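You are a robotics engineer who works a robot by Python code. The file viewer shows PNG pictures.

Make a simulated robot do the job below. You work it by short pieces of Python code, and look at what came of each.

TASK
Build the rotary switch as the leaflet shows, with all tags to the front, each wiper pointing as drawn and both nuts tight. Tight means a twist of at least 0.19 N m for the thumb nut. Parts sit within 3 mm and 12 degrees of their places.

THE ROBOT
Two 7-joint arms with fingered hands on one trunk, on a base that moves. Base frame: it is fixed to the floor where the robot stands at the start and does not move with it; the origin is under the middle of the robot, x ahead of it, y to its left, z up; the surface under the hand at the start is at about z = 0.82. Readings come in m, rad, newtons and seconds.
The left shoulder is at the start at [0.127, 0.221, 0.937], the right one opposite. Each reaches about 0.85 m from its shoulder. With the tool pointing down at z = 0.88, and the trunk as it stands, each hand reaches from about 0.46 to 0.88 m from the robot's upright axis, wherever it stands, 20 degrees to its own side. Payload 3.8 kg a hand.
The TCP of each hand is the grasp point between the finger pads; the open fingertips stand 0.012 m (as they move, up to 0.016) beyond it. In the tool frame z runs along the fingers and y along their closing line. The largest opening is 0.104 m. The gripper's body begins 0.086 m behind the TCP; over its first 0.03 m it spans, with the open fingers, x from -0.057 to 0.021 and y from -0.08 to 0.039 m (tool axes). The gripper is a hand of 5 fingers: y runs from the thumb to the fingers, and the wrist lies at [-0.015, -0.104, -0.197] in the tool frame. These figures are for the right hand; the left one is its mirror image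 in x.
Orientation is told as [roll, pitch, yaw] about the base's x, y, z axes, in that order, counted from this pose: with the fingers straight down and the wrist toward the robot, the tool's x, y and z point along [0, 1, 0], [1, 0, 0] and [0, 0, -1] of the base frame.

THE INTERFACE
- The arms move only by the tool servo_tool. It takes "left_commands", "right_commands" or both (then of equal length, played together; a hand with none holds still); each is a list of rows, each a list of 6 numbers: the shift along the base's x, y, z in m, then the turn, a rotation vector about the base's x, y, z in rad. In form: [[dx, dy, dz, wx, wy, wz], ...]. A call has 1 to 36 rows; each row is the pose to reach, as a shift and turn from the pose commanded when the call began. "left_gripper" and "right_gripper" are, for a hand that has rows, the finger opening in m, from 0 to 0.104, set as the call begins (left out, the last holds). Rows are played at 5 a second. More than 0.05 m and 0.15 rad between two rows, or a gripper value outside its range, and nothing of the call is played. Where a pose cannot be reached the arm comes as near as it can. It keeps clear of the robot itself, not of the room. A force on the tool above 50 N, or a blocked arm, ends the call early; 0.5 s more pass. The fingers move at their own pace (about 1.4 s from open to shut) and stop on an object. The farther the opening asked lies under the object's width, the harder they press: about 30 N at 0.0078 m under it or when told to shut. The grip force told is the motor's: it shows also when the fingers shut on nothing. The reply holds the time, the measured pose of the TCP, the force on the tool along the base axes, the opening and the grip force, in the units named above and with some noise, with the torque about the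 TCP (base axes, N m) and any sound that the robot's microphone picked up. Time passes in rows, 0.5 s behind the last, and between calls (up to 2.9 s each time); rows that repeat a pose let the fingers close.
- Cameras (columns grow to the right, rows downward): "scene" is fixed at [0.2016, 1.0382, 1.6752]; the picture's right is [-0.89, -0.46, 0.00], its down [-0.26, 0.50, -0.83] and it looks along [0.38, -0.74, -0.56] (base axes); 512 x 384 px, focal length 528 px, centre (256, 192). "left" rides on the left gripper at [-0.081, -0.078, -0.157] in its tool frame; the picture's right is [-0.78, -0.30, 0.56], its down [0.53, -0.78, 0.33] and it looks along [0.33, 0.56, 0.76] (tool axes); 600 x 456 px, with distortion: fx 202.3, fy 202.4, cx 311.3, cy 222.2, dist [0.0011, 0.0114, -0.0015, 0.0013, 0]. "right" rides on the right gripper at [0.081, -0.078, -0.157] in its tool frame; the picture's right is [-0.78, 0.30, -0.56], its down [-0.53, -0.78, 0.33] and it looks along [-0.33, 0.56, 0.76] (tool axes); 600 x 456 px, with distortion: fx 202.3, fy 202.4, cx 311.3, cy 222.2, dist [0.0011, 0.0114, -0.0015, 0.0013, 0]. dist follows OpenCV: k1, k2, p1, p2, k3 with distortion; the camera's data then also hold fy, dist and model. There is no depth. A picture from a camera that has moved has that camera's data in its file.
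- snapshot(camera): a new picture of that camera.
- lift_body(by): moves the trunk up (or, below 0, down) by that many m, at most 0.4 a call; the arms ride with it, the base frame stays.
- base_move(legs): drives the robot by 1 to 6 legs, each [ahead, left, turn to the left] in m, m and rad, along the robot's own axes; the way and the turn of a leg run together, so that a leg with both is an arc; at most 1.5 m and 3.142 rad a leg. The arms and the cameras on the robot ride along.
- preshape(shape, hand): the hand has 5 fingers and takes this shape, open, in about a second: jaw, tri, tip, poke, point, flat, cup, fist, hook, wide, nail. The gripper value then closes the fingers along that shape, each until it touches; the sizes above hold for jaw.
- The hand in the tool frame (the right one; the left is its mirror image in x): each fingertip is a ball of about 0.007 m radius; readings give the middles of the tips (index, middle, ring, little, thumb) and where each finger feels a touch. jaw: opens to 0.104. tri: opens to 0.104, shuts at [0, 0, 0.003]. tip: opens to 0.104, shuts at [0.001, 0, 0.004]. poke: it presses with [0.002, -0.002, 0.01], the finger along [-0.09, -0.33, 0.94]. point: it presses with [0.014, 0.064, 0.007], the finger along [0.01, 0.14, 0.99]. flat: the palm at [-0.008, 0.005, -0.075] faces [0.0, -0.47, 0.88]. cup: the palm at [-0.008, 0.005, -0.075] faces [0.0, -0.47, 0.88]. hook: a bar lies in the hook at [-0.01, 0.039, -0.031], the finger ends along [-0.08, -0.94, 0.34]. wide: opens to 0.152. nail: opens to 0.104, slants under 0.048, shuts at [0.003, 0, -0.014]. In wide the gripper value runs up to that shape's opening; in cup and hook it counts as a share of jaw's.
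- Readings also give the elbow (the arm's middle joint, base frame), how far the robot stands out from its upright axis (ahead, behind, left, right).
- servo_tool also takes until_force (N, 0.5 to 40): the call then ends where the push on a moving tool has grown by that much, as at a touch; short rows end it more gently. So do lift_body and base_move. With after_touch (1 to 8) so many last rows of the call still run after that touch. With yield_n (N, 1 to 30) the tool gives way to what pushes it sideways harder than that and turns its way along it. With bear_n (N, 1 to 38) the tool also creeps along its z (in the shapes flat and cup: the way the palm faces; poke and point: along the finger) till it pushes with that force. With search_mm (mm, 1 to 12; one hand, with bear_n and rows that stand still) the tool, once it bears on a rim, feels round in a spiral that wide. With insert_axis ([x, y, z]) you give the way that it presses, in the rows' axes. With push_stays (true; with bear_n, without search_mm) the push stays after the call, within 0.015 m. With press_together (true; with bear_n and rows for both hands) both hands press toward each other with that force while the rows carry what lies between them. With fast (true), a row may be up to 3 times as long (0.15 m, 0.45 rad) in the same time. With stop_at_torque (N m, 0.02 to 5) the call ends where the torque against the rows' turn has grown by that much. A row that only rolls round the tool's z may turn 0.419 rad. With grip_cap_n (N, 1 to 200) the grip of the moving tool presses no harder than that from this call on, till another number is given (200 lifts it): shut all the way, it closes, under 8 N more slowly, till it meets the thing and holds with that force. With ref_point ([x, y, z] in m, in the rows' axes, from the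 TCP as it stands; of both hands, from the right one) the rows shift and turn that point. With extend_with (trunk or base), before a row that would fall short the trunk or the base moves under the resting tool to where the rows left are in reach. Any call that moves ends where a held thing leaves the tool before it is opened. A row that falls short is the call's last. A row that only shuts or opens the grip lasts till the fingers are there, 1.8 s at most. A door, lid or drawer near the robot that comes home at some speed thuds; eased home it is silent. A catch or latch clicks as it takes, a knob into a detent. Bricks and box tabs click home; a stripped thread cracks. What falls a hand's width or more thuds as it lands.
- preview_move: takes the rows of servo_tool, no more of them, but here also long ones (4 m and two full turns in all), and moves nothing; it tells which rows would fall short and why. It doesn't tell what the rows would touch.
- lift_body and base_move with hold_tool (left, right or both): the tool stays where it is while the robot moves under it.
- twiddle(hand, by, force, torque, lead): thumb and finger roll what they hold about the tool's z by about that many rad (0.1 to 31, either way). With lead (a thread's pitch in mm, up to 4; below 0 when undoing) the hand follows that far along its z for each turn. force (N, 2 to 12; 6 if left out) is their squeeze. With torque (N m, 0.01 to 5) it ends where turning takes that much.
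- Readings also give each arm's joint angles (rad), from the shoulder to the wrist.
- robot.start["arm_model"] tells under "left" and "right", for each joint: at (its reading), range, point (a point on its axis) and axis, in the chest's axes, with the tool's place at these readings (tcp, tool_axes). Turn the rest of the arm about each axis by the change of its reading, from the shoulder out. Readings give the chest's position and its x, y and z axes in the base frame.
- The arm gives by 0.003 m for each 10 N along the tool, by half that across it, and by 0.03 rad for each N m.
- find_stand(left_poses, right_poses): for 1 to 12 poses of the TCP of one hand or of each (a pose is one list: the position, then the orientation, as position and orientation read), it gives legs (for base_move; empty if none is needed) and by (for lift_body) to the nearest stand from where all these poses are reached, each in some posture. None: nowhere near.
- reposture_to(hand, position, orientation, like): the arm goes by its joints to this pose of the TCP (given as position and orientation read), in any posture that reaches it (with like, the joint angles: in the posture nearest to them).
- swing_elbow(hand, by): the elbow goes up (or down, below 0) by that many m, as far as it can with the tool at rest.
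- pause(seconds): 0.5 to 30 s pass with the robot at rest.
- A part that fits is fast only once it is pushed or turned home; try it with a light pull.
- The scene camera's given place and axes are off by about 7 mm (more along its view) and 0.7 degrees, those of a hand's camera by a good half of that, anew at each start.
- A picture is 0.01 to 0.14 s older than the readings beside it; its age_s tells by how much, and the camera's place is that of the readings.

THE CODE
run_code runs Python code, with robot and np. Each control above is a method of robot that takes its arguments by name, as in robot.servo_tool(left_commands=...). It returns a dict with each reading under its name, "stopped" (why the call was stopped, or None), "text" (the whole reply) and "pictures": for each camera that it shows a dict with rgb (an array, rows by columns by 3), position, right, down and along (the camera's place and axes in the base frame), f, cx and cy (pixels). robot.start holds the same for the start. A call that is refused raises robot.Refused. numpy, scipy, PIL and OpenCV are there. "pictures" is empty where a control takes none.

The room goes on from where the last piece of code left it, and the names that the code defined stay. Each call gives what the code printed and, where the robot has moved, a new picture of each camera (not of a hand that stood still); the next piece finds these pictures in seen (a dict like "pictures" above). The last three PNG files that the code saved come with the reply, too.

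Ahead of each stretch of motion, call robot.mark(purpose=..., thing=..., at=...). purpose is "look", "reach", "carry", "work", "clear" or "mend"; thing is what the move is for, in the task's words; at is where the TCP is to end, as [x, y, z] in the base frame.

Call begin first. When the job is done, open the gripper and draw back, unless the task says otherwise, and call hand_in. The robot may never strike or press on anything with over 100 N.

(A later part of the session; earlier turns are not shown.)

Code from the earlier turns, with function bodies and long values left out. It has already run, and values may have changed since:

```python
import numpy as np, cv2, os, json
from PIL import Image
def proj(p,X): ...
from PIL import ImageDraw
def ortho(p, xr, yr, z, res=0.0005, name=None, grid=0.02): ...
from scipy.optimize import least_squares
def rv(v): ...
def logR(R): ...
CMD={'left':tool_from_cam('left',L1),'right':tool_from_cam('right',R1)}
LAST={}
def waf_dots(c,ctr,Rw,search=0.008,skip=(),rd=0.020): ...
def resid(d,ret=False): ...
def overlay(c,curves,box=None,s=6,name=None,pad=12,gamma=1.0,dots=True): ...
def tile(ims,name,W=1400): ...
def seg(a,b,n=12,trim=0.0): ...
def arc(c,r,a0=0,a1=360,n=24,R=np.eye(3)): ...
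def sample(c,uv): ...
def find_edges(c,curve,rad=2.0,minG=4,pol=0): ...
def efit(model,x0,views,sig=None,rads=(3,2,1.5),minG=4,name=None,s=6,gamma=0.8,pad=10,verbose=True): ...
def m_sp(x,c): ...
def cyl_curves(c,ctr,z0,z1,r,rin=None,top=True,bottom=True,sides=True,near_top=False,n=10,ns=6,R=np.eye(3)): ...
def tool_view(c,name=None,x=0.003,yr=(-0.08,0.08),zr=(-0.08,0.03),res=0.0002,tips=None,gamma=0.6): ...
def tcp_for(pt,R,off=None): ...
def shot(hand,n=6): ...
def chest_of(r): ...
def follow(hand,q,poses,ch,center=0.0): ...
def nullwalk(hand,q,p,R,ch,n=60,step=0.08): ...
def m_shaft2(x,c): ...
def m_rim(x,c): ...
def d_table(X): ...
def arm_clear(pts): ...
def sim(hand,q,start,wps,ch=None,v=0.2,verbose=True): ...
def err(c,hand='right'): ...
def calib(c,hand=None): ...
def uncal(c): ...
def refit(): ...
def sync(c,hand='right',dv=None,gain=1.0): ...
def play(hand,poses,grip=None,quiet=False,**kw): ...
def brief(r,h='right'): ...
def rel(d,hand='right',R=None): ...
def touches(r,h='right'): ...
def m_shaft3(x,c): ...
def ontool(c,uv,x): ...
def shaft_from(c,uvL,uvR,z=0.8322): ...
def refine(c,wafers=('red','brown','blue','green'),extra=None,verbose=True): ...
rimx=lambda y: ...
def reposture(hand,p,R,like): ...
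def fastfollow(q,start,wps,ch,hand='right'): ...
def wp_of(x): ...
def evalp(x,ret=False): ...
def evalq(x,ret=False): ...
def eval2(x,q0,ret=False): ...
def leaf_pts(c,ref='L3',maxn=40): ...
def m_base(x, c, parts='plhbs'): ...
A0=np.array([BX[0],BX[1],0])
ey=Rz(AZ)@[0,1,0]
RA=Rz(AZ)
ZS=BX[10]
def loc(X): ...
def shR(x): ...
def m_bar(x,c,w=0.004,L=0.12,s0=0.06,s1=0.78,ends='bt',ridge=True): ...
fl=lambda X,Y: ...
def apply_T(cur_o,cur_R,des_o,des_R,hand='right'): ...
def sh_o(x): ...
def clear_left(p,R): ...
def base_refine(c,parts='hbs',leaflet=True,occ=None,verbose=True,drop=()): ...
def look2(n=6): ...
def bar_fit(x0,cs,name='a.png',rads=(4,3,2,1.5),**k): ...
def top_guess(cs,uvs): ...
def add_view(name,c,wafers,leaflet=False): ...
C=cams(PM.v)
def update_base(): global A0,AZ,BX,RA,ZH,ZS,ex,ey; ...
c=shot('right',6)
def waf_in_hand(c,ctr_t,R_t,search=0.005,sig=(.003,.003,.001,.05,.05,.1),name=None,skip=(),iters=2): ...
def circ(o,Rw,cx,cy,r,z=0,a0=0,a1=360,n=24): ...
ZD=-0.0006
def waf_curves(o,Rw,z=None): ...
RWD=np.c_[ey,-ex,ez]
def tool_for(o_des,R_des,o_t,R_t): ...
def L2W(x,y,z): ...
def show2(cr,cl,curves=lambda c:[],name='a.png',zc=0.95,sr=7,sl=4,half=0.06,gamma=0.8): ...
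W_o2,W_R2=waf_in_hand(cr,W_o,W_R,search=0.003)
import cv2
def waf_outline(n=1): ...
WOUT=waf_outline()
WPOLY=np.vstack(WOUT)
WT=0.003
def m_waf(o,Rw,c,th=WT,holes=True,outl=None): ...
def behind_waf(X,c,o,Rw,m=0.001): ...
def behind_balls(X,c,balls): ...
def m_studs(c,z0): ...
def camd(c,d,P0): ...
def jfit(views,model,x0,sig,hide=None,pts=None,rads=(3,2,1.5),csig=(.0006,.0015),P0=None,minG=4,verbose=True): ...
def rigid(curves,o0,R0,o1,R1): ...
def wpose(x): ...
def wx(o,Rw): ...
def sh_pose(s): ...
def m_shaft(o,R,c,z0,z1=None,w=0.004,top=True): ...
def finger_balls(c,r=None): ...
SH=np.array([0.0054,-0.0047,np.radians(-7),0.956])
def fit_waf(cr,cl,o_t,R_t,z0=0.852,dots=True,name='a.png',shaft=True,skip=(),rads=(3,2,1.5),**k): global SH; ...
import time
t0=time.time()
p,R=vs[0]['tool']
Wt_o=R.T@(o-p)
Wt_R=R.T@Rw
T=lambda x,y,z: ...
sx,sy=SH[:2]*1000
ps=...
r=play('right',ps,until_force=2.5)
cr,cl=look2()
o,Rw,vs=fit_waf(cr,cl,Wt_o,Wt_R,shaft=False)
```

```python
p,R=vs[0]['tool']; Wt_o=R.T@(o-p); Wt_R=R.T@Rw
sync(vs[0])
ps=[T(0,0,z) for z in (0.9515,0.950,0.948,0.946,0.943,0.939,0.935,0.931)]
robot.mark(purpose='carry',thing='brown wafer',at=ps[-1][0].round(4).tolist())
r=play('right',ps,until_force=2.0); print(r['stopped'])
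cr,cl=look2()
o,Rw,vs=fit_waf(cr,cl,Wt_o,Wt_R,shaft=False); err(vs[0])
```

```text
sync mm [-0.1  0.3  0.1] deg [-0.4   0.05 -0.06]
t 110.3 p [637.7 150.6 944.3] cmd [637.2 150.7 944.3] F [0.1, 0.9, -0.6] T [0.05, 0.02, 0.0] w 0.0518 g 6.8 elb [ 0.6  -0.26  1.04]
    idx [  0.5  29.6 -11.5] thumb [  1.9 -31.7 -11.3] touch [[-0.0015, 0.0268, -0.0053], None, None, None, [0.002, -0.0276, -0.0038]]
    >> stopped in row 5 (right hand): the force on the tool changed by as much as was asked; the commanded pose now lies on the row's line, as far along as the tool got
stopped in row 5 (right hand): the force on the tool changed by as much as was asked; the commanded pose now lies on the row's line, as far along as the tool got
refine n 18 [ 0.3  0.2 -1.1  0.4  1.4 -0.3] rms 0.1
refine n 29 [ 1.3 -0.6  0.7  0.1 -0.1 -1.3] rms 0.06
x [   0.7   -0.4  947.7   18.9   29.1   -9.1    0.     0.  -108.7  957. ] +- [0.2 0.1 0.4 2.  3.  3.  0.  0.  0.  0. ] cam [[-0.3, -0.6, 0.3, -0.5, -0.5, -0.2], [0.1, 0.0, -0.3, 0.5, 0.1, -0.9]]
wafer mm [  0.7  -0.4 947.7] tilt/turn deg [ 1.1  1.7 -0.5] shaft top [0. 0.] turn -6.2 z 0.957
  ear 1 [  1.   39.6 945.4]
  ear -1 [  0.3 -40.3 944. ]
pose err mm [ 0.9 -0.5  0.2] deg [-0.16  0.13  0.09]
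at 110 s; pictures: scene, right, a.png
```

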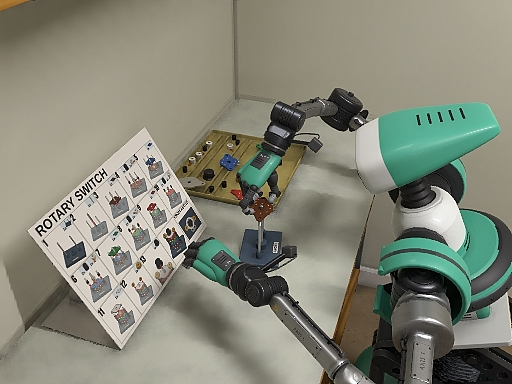

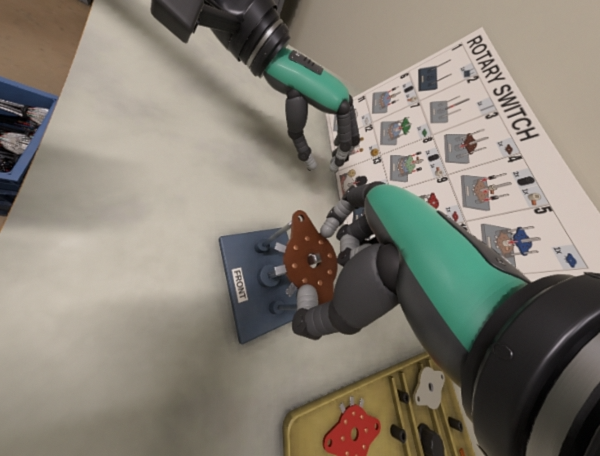

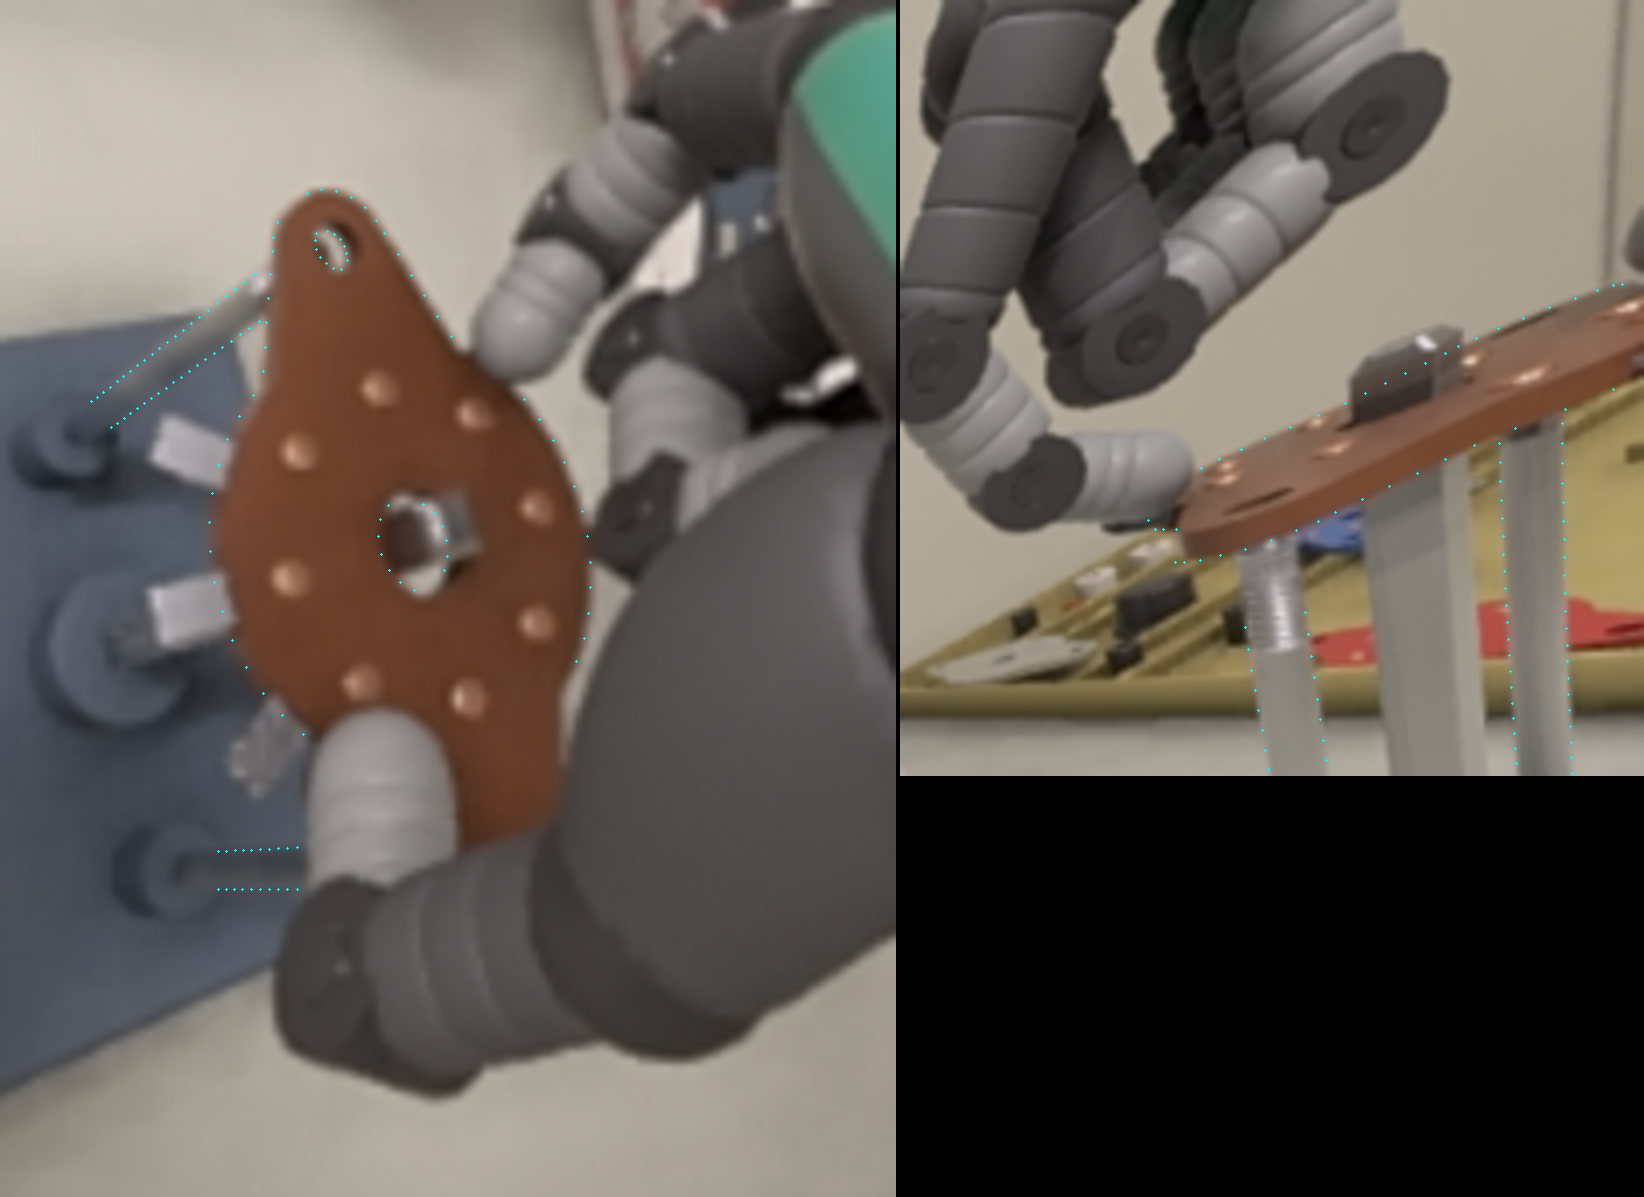

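```python
p,R=vs[0]['tool']; Wt_o=R.T@(o-p); Wt_R=R.T@Rw
sync(vs[0])
ps=[T(0,0,z) for z in (0.9487,0.9487,0.9475,0.946,0.944,0.941,0.937,0.933)]
r=play('right',ps,until_force=2.0); print(r['stopped'])
cr,cl=look2()
o,Rw,vs=fit_waf(cr,cl,Wt_o,Wt_R,shaft=False); err(vs[0])
```

```text
sync mm [ 0.9 -0.5  0.2] deg [-0.16  0.13  0.09]
t 112.3 p [636.7 151.  929.5] cmd [637.4 150.3 929.9] F [1.2, 0.3, -0.3] T [0.02, -0.01, -0.05] w 0.0525 g 7.4 elb [ 0.6  -0.26  1.03]
    idx [  0.9  31.8 -11.5] thumb [ -0.2 -31.7 -12.6] touch [[-0.001, 0.0283, -0.0037], None, None, None, [0.0006, -0.0275, -0.0038]]
None
refine n 18 [ 0.8 -0.  -0.5  0.6  1.  -0.7] rms 0.1
refine n 29 [ 1.3 -0.6  0.7  0.1 -0.2 -1.4] rms 0.06
x [   0.8   -0.4  934.     2.2   31.2  -22.8    0.     0.  -108.7  957. ] +- [0.2 0.2 0.2 3.2 5.9 5.  0.  0.  0.  0. ] cam [[-0.2, -1.1, 0.2, -0.4, -0.7, 0.3], [0.2, -0.1, 0.0, 0.4, 0.7, -1.0]]
wafer mm [  0.8  -0.4 934. ] tilt/turn deg [ 0.1  1.8 -1.3] shaft top [0. 0.] turn -6.2 z 0.957
  ear 1 [  1.6  39.6 931.1]
  ear -1 [ -0.2 -40.4 931. ]
pose err mm [-1.3 -0.8  1.5] deg [ 0.34  0.08 -0.06]
at 112 s; pictures: scene, right, a.png
```

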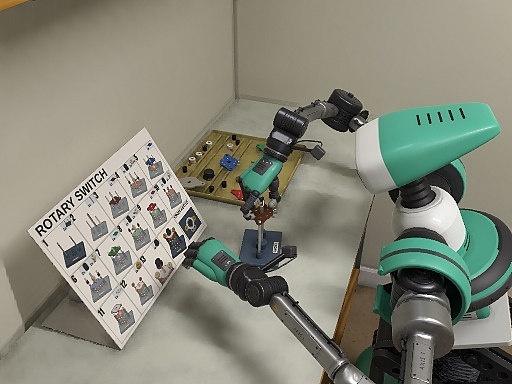

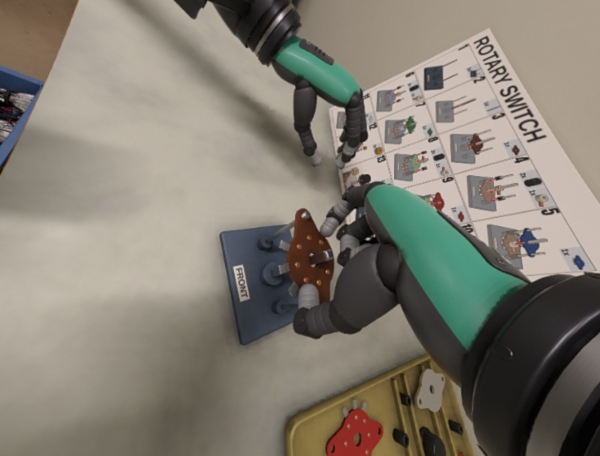

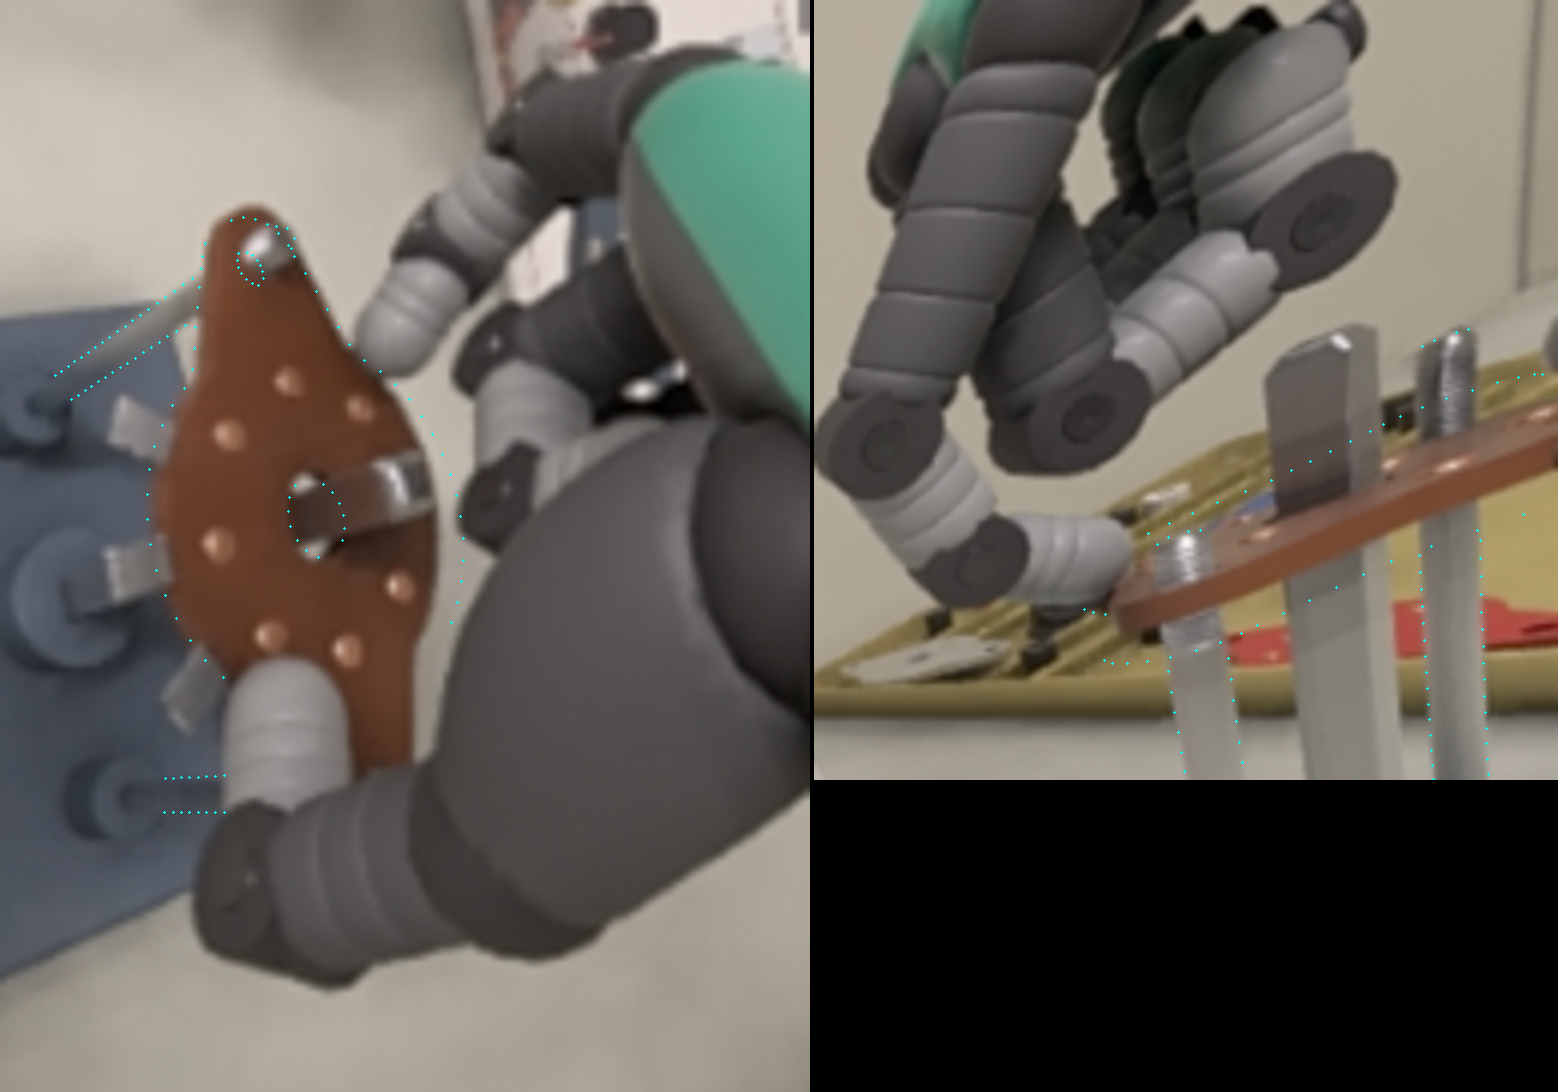

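```python
robot.mark(purpose='clear',thing='brown wafer',at=(CMD['right'][0]+[0,0,0.004]).round(4).tolist())
p,R=CMD['right']
r=play('right',[(p,R),(p+[0,0,0.002],R),(p+[0,0,0.004],R)],grip=0.064)
print([l for l in r['text'].split('\n') if 'sound' in l or 'hear' in l])
cr,cl=look2()
show2(cr,cl,zc=0.90,name='a.png')
Image.fromarray(np.clip(cl['f32'],0,255).astype(np.uint8)).crop((400,0,600,340)).resize((700,1190),Image.BICUBIC).save('b.png')
```

```text
t 114.2 p [638.1 152.4 935.4] cmd [637.4 150.3 933.9] F [-0.7, 0.8, 0.6] T [-0.01, -0.02, -0.01] w 0.0643 g 0.2 elb [ 0.6  -0.26  1.03]
    idx [ 0.4 38.5 -2.1] thumb [  0.5 -40.8  -2.6] touch None
[]
refine n 18 [ 1.  -0.  -1.4  0.5  1.9 -1.4] rms 0.12
refine n 29 [ 1.2 -0.6  0.8  0.2 -0.2 -1.4] rms 0.07
at 114 s; pictures: scene, right, a.png, b.png
```

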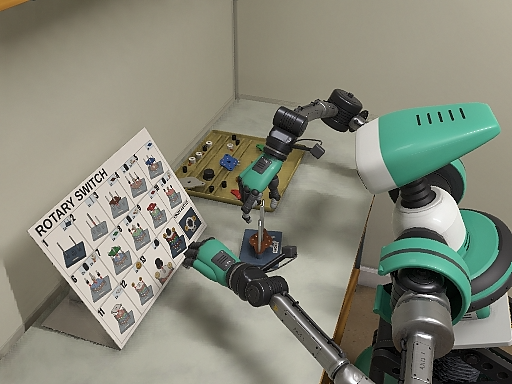

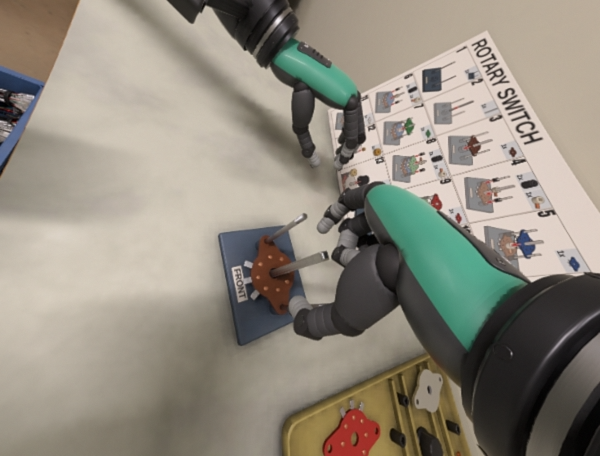

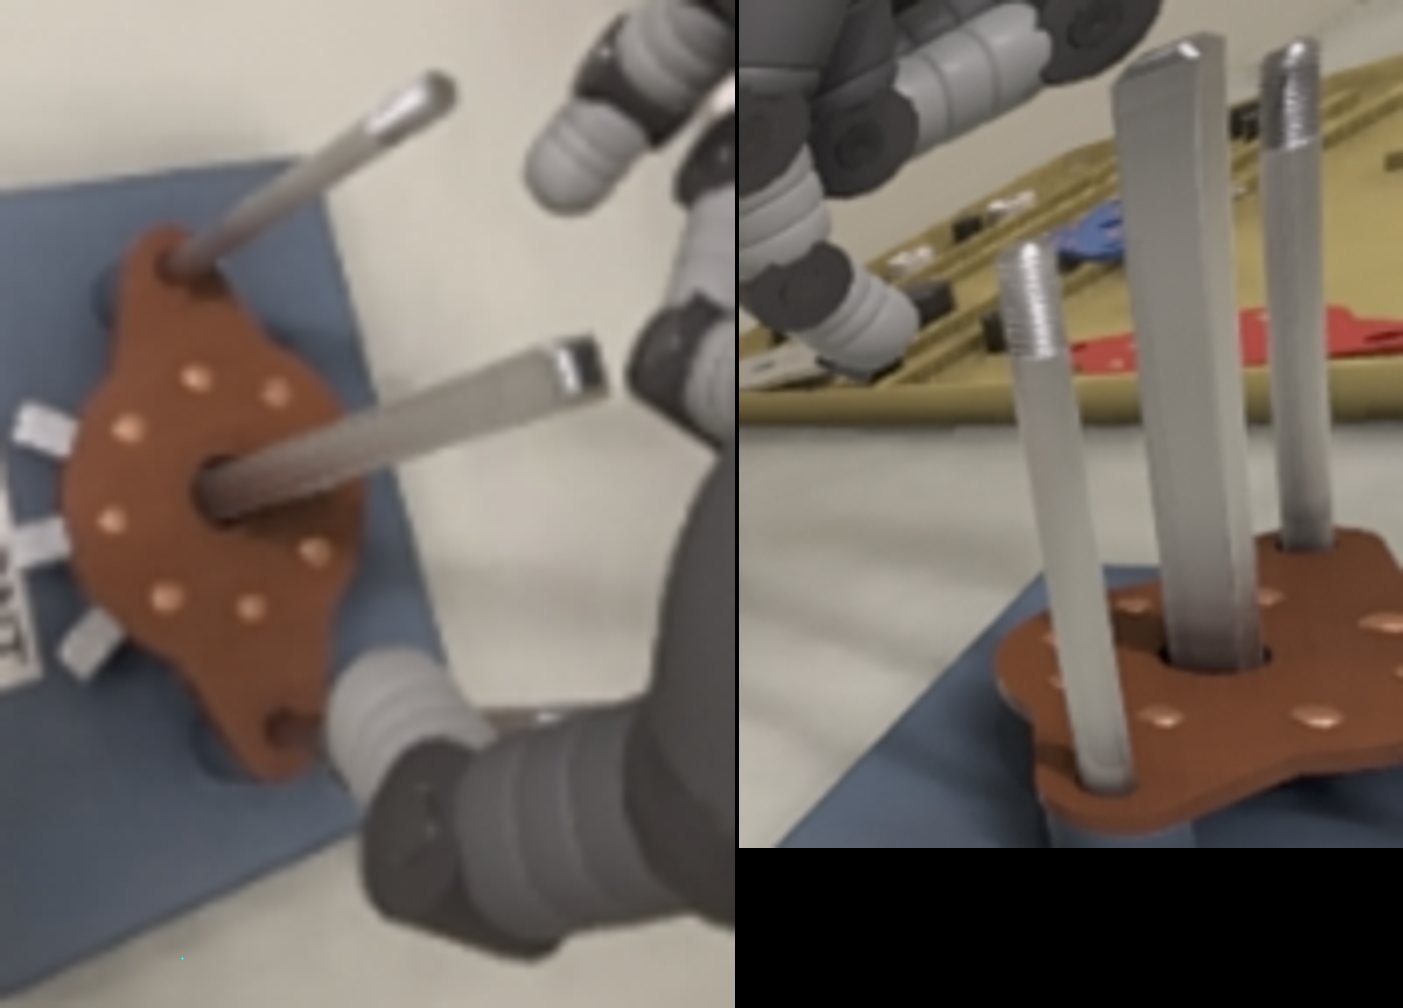

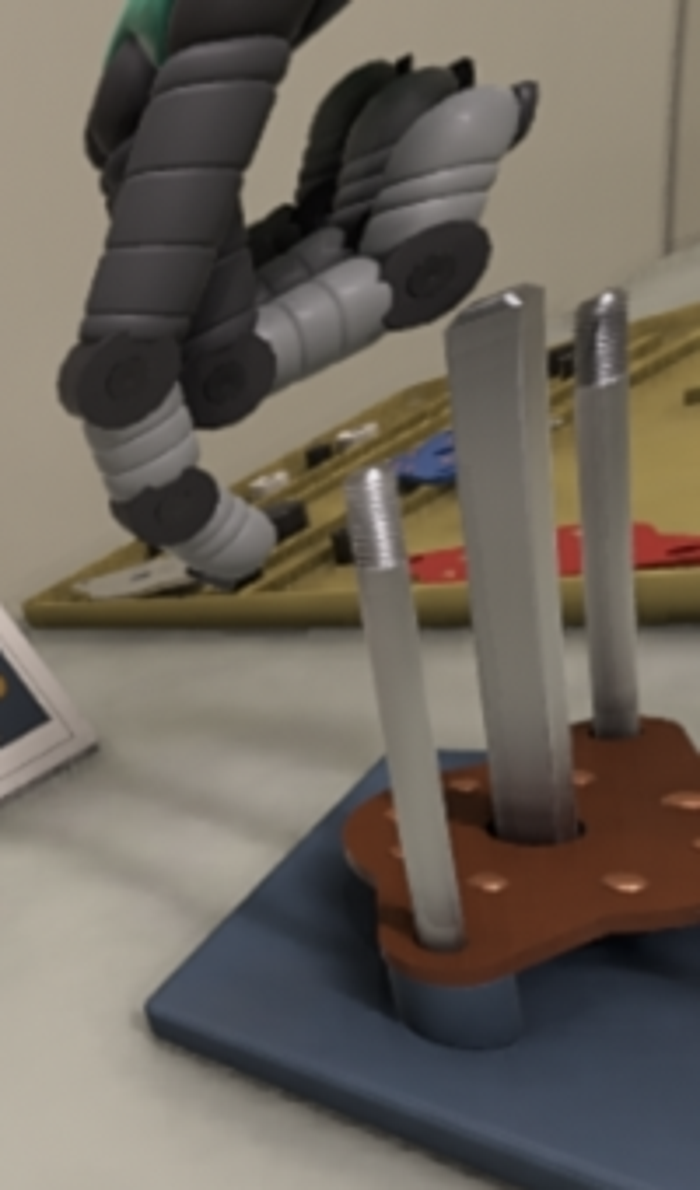

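```python
C['R20']=refine(c,('red','blue','green'))   # view with the brown wafer just lifted
ortho(C['R3'],(0.68,1.06),(-0.36,0.08),0.84,res=0.0004,name='a.png')
ortho(C['R5'],(0.68,1.06),(-0.36,0.08),0.84,res=0.0004,name='b.png')
ortho(C['R1'],(0.68,1.06),(-0.36,0.08),0.84,res=0.0004,name='c.png')
```

```text
refine n 16 [ 0.7 -0.7  0.6  0.1 -1.1  0.6] rms 0.14
at 114 s; pictures: a.png, b.png, c.png
```

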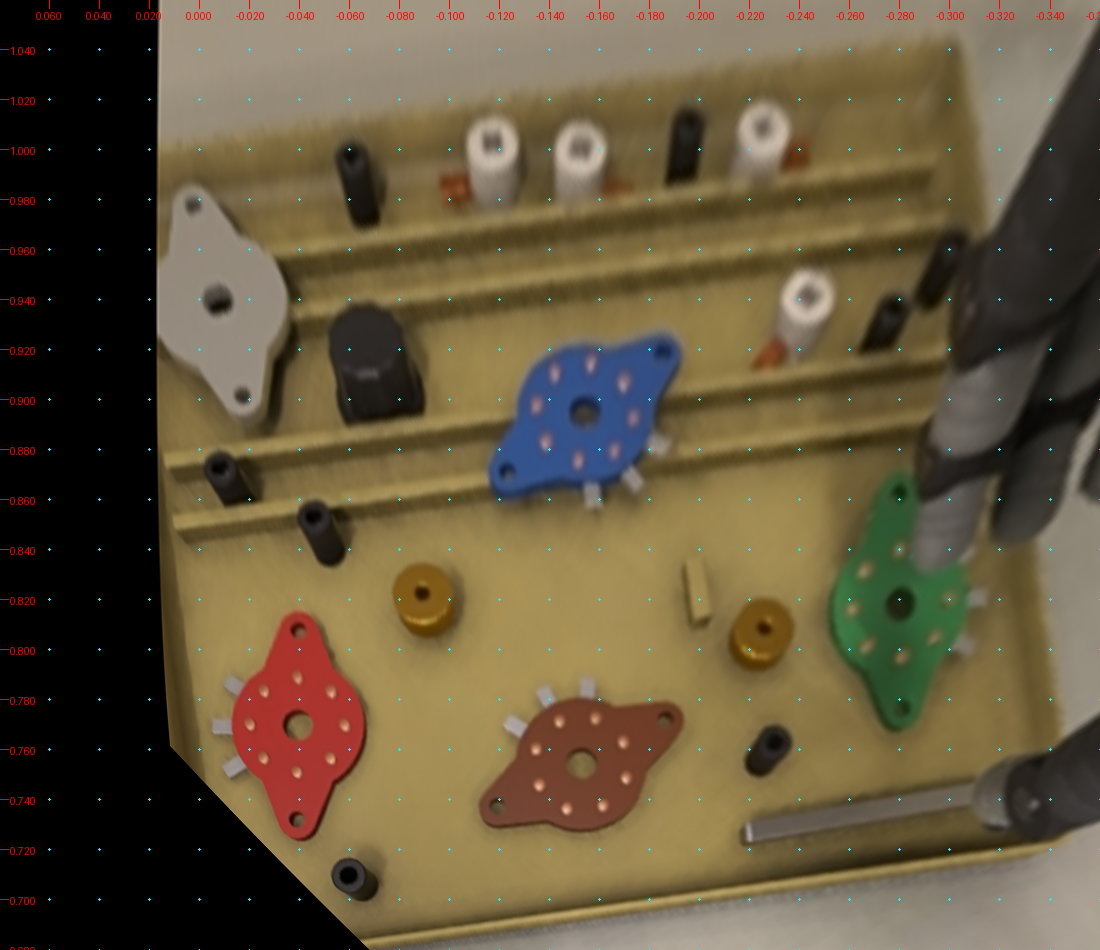

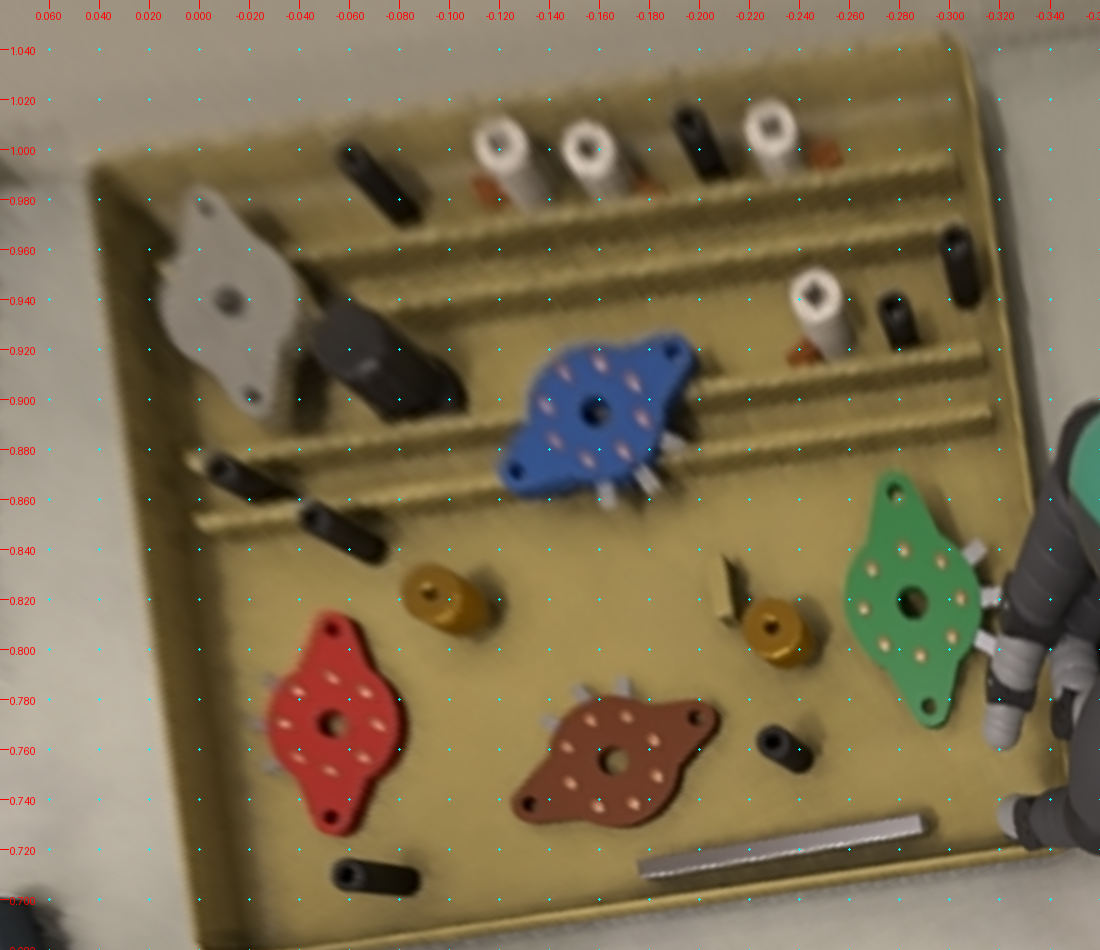

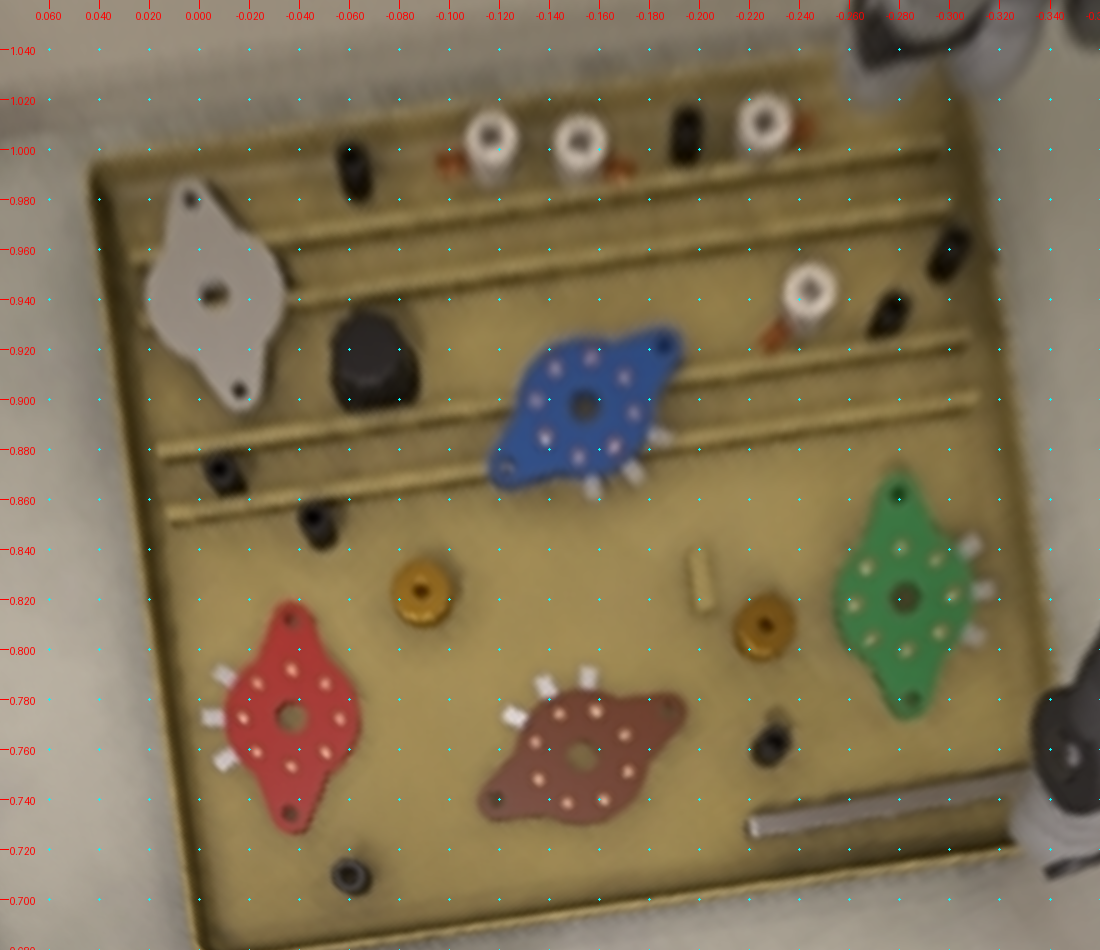

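```python
def vis_views(x,keys=('R1','R3','R5','R6','R9','R12','R18','R20','R17','L1'),z=0.835,mind=14):
    out=[]
    for k in keys:
        c_=C[k]; X=np.array([x[0],x[1],z]); uv=proj(c_,X)
        if (X-c_['position'])@c_['along']<0.03 or not(12<uv[0]<588 and 12<uv[1]<444): continue
        out.append(k)
    return out
SP0={'a':(0.709,-0.060),'b':(0.762,-0.230),'c':(0.853,-0.046),'d':(0.873,-0.008),'e':(0.937,-0.278),'f':(0.962,-0.302),'g':(0.996,-0.061),'h':(1.011,-0.195)}
ims=[]
for k,x in SP0.items():
    ks=vis_views(x); print(k,ks)
    for kk in ks:
        I=overlay(C[kk],m_sp([x[0],x[1],0.8248,0.016,0.006,0.0035],C[kk]),s=4,pad=6,gamma=0.7); ImageDraw.Draw(I).text((2,2),k+kk,fill=(255,0,0)); ims.append(I)
tile(ims,'a.png',W=1500)
```

```text
a ['R1', 'R3', 'R5', 'R6', 'R9', 'R12', 'R18', 'R20', 'R17']
b ['R1', 'R3', 'R5', 'R6', 'R9', 'R12', 'R18', 'R20', 'R17']
c ['R1', 'R3', 'R5', 'R6', 'R9', 'R12', 'R18', 'R17', 'L1']
d ['R1', 'R3', 'R5', 'R6', 'R9', 'R12', 'R17', 'L1']
e ['R1', 'R3', 'R5', 'R6', 'R9', 'R12', 'R18', 'R20', 'R17']
f ['R1', 'R3', 'R5', 'R6', 'R9', 'R12', 'R18', 'R20', 'R17']
g ['R1', 'R3', 'R5', 'R6', 'R9', 'R12', 'R17', 'L1']
h ['R1', 'R3', 'R5', 'R6', 'R9', 'R12', 'R17', 'L1']
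at 114 s; pictures: a.png
```

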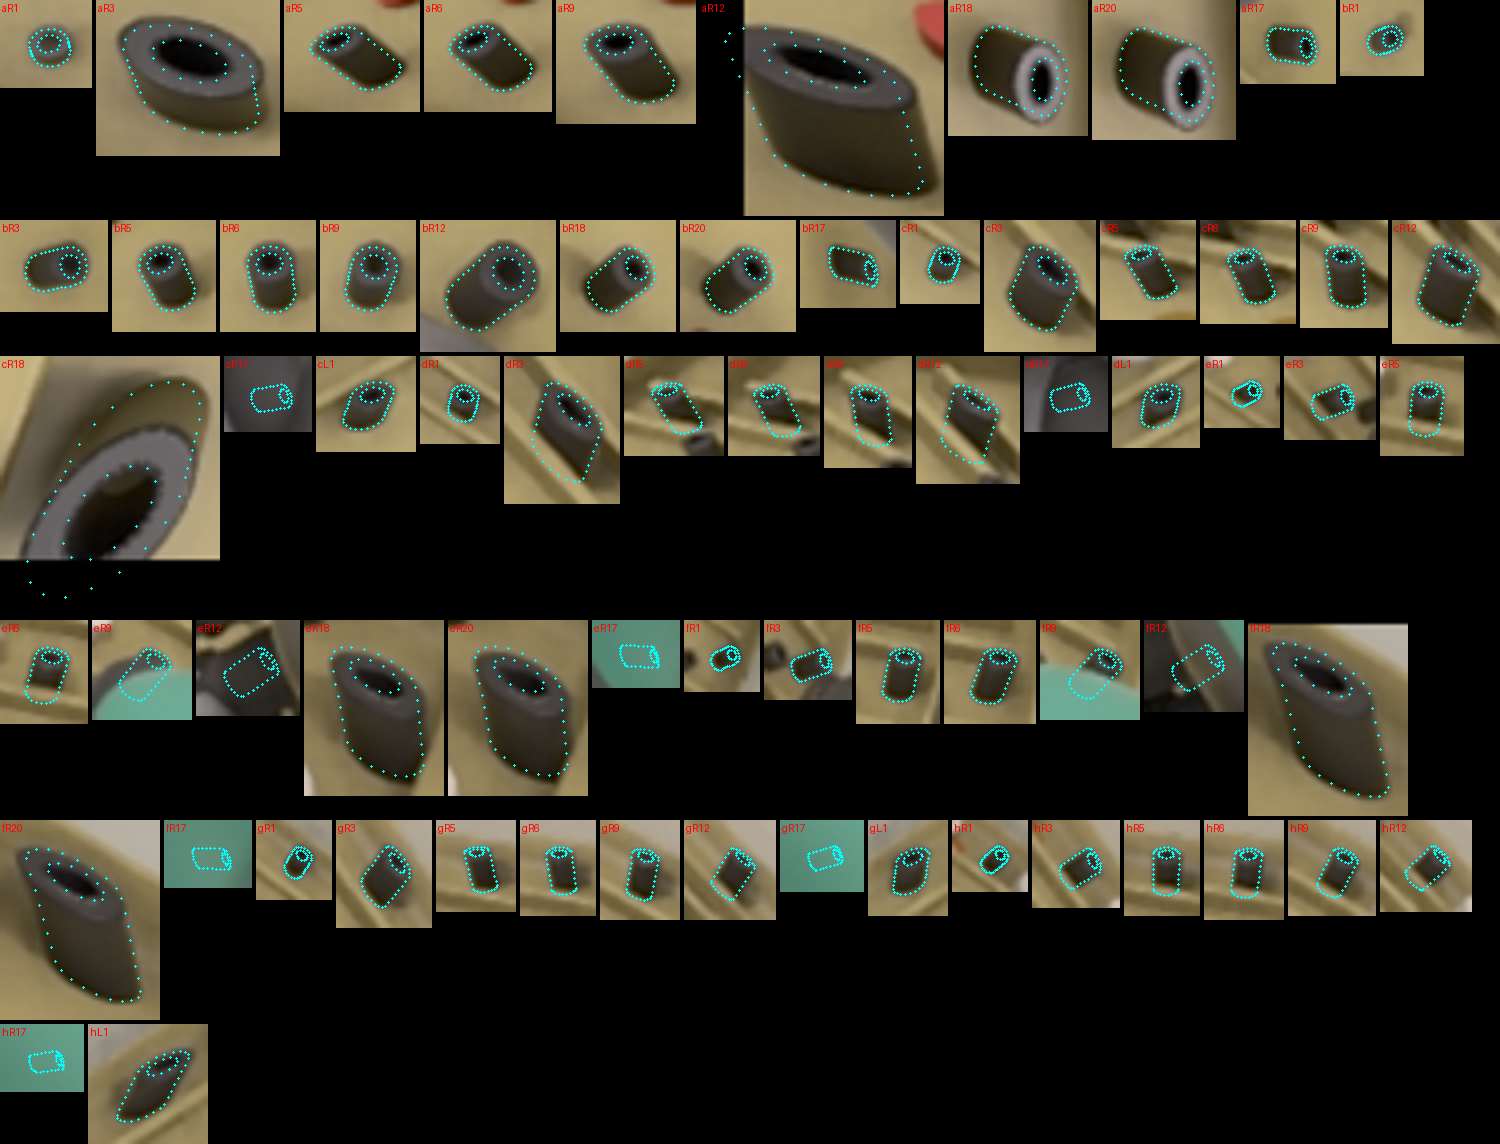

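```python
use={'a':'R1 R3 R5 R6 R9 R18 R20 R17','b':'R1 R3 R5 R6 R9 R12 R18 R20','c':'R1 R3 R5 R6 R9 R12 L1','d':'R1 R3 R5 R6 R9 R12 L1','e':'R1 R3 R5 R6 R18 R20','f':'R1 R3 R5 R6 R18 R20','g':'R1 R3 R5 R6 R9 R12 L1','h':'R1 R3 R5 R6 R9 R12 L1'}
m_c=lambda x,c:cyl_curves(c,[x[0],x[1],0],x[2],x[2]+x[3],x[4])
SP={}
for k,x in SP0.items():
    print(k,end=' '); SP[k]=efit(m_c,[x[0],x[1],0.8248,0.0155,0.0062],[C[j] for j in use[k].split()],[.01,.01,.001,.002,.001],rads=(2.5,1.5,1.2))
WP0={'1':(0.9425,-0.244),'2':(1.003,-0.117),'3':(1.002,-0.153),'4':(1.010,-0.226)}
usew={'1':'R1 R3 R5 R6 R18 R20','2':'R1 R3 R5 R6 R9 R12 L1','3':'R1 R3 R5 R6 R9 R12 L1','4':'R1 R3 R5 R6 R9'}
WP={};ims=[]
for k,x in WP0.items():
    print(k,end=' '); WP[k]=efit(m_c,[x[0],x[1],0.8248,0.015,0.0105],[C[j] for j in usew[k].split()],[.01,.01,.0007,.002,.001],rads=(2.5,1.5,1.2),name=ims,s=5,pad=14)
tile(ims,'a.png',W=1700)
```

```text
a [710.1 -59.3 824.9  15.2   6.8] +- [0.  0.  0.1 0.1 0. ] rms 0.19
b [ 763.3 -229.6  824.7   15.6    6.7] +- [0.  0.  0.1 0.2 0. ] rms 0.14
c [853.  -45.7 824.9  14.9   6.6] +- [0.1 0.1 0.1 0.2 0.1] rms 0.21
d [872.6  -8.  827.2  12.6   6.6] +- [0.1 0.1 0.2 0.2 0.1] rms 0.24
e [ 936.4 -277.6  824.3   15.7    6.6] +- [0.1 0.1 0.1 0.2 0. ] rms 0.19
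f [ 962.7 -302.1  824.5   15.5    6.6] +- [0.1 0.1 0.1 0.1 0. ] rms 0.21
g [997.1 -60.7 825.2  14.5   6.5] +- [0.1 0.1 0.1 0.2 0.1] rms 0.17
h [1010.8 -195.6  828.7   11.3    6.5] +- [0.1 0.1 0.2 0.2 0.1] rms 0.23
1 [ 945.  -244.5  823.5   14.1   10. ] +- [0.1 0.1 0.2 0.2 0.1] rms 0.21
2 [1006.8 -116.5  822.5   15.3    9.9] +- [0.2 0.1 0.2 0.2 0.1] rms 0.22
3 [1005.1 -152.2  825.4   12.4    9.8] +- [0.2 0.1 0.2 0.2 0.1] rms 0.21
4 [1013.3 -226.4  826.8   11.2    9.7] +- [0.3 0.1 0.3 0.3 0.1] rms 0.22
at 114 s; pictures: a.png
```

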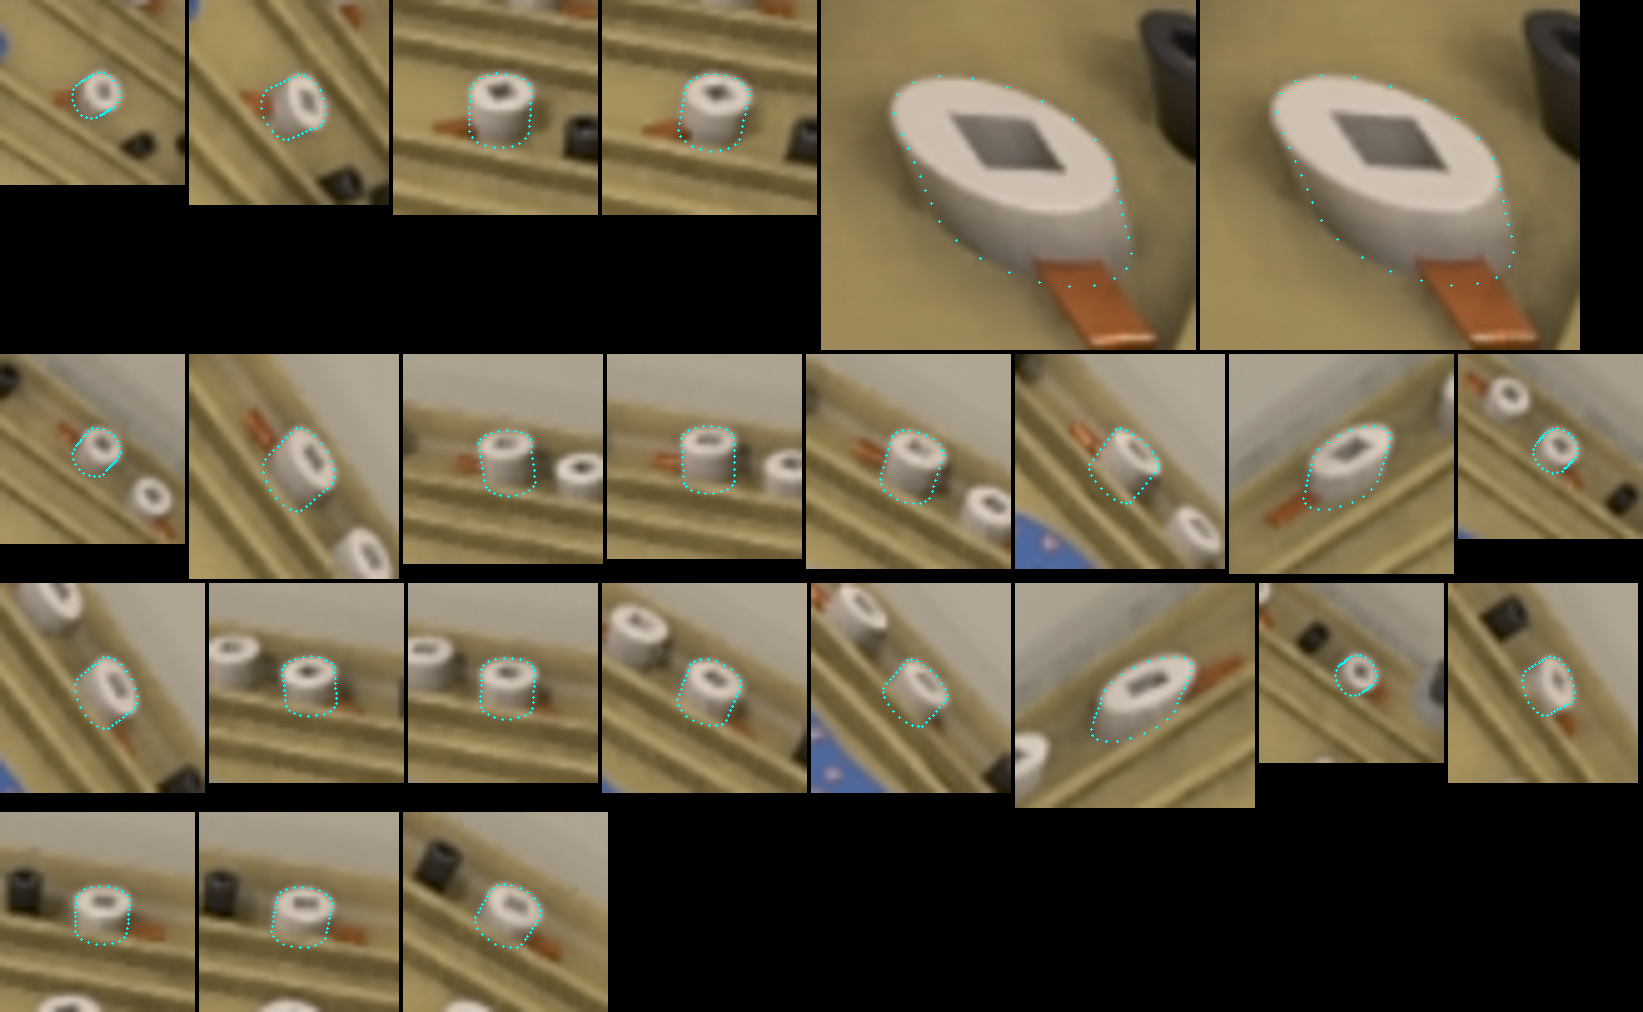

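```python
def m_wip(o,R,c,h=0.013,r=0.010,hw=0.0045,al=0.023,aw=0.003,az=0.0012,bottom=True,arm=True):
    """o: centre of the underside; R[:,0]: arm direction"""
    out=cyl_curves(c,o,0,h,r,R=R,near_top=(R.T@(c['position']-o))[2]>h+0.03,bottom=bottom); P_=lambda a,b,z:o+R@np.array([a,b,z]); v=R.T@(c['position']-o)
    if v[2]>h+0.03:
        q=[(hw,hw),(-hw,hw),(-hw,-hw),(hw,-hw)]
        for i in range(4): out.append(seg(P_(*q[i],h),P_(*q[(i+1)%4],h),4,0.22))
    if arm:
        for s in (1,-1): out.append(seg(P_(r+.001,s*aw,0.0002 if s*v[1]>0 else az),P_(al,s*aw,0.0002 if s*v[1]>0 else az),6,0.1))
        out.append(seg(P_(al,-aw,0.0002 if v[0]>al else az),P_(al,aw,0.0002 if v[0]>al else az),3,0.25))
    return out
mw=lambda x,c:m_wip(np.array(x[:3]),rv([0,0,x[3]]),c,*x[4:])
ims=[]
x=efit(mw,[0.945,-0.2445,0.8248,np.radians(115),0.013,0.010,0.0045,0.023,0.003,0.0012],[C[j] for j in 'R3 R5 R6 R18 R20'.split()],[.003,.003,.0005,.3,.002,.001,.001,.003,.001,.0005],rads=(4,3,2,1.5,1.2),name=ims,s=6,pad=6)
print(np.degrees(x[3])); WD=x[4:].copy(); WP['1']=x[:4].copy()
for k,a in (('2',98),('3',-90),('4',-75)):
    x=efit(mw,np.r_[WP[k][:2],0.8248,np.radians(a),WD],[C[j] for j in usew[k].split()],[.003,.003,.0005,.3]+[0]*6,rads=(2.5,2,1.5,1.2),name=ims,s=6,pad=6); print(np.degrees(x[3])); WP[k]=x[:4].copy()
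tile(ims,'a.png',W=1700)
TA=np.radians(7.9); tv=np.array([np.cos(TA),np.sin(TA),0]); tu=np.array([-np.sin(TA),np.cos(TA),0]); TO=np.array([0.7062,-0.22,0])
def tray(X): d=np.array([X[0],X[1],0])-TO; return np.array([d@tu,d@tv])*1000
for k,x in {**SP,**WP}.items(): print(k,tray(x).round(1))
for z,nm in ((0.8328,'b.png'),(0.841,'c.png')):
    ims=[]
    for kk in ('R1','R5'):
        us=np.arange(0.32,-0.15,-0.0006); vs_=np.arange(0.36,-0.02,-0.0006); W=TO+us[None,:,None]*tu+vs_[:,None,None]*tv+[0,0,z]; uv=proj(C[kk],W).astype(np.float32)
        I=Image.fromarray(np.clip(cv2.remap(C[kk]['f32'],uv[...,0],uv[...,1],cv2.INTER_CUBIC)*1.3,0,255).astype(np.uint8)); d=ImageDraw.Draw(I)
        for g in range(0,360,20):
            y=(0.36-g/1000)/0.0006; d.text((2,y-5),str(g),fill=(255,0,0))
            for u in range(-140,320,20): xx=(0.32-u/1000)/0.0006; d.point((xx,y),fill=(0,255,255))
        for u in range(-140,320,40): d.text(((0.32-u/1000)/0.0006-8,2),str(u),fill=(255,0,0))
        ims.append(I)
    tile(ims,nm,W=1700)
```

```text
[ 945.1 -244.4  824.1 2133.3   13.1   10.2    4.1   22.2    2.1    2.3] +- [0.1 0.1 0.1 5.7 0.1 0.  0.1 0.2 0.1 0.2] rms 0.23
122.22984216398527
[1007.  -116.5  824.3 1432.1   13.1   10.2    4.1   22.2    2.1    2.3] +- [ 0.1  0.1  0.1 12.7  0.   0.   0.   0.   0.   0. ] rms 0.23
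82.05357989600166
[ 1005.   -152.5   824.4 -1742.3    13.1    10.2     4.1    22.2     2.1     2.3] +- [ 0.1  0.1  0.1 10.2  0.   0.   0.   0.   0.   0. ] rms 0.23
-99.82379241566677
[ 1013.4  -226.6   824.2 -1165.9    13.1    10.2     4.1    22.2     2.1     2.3] +- [ 0.2  0.1  0.1 15.   0.   0.   0.   0.   0.   0. ] rms 0.22
-66.80093560288165
a [158.6  25.9]
b [-17.3  55.2]
c [152.4 169.4]
d [187.1 194. ]
e [-88.7 220.1]
f [-116.5  242.8]
g [117.8 310.1]
h [-17.7 305.1]
1 [-57.  233.3]
2 [ 61.2 312.2]
3 [ 25.8 305.2]
4 [-48.7 303.3]
at 114 s; pictures: a.png, b.png, c.png
```

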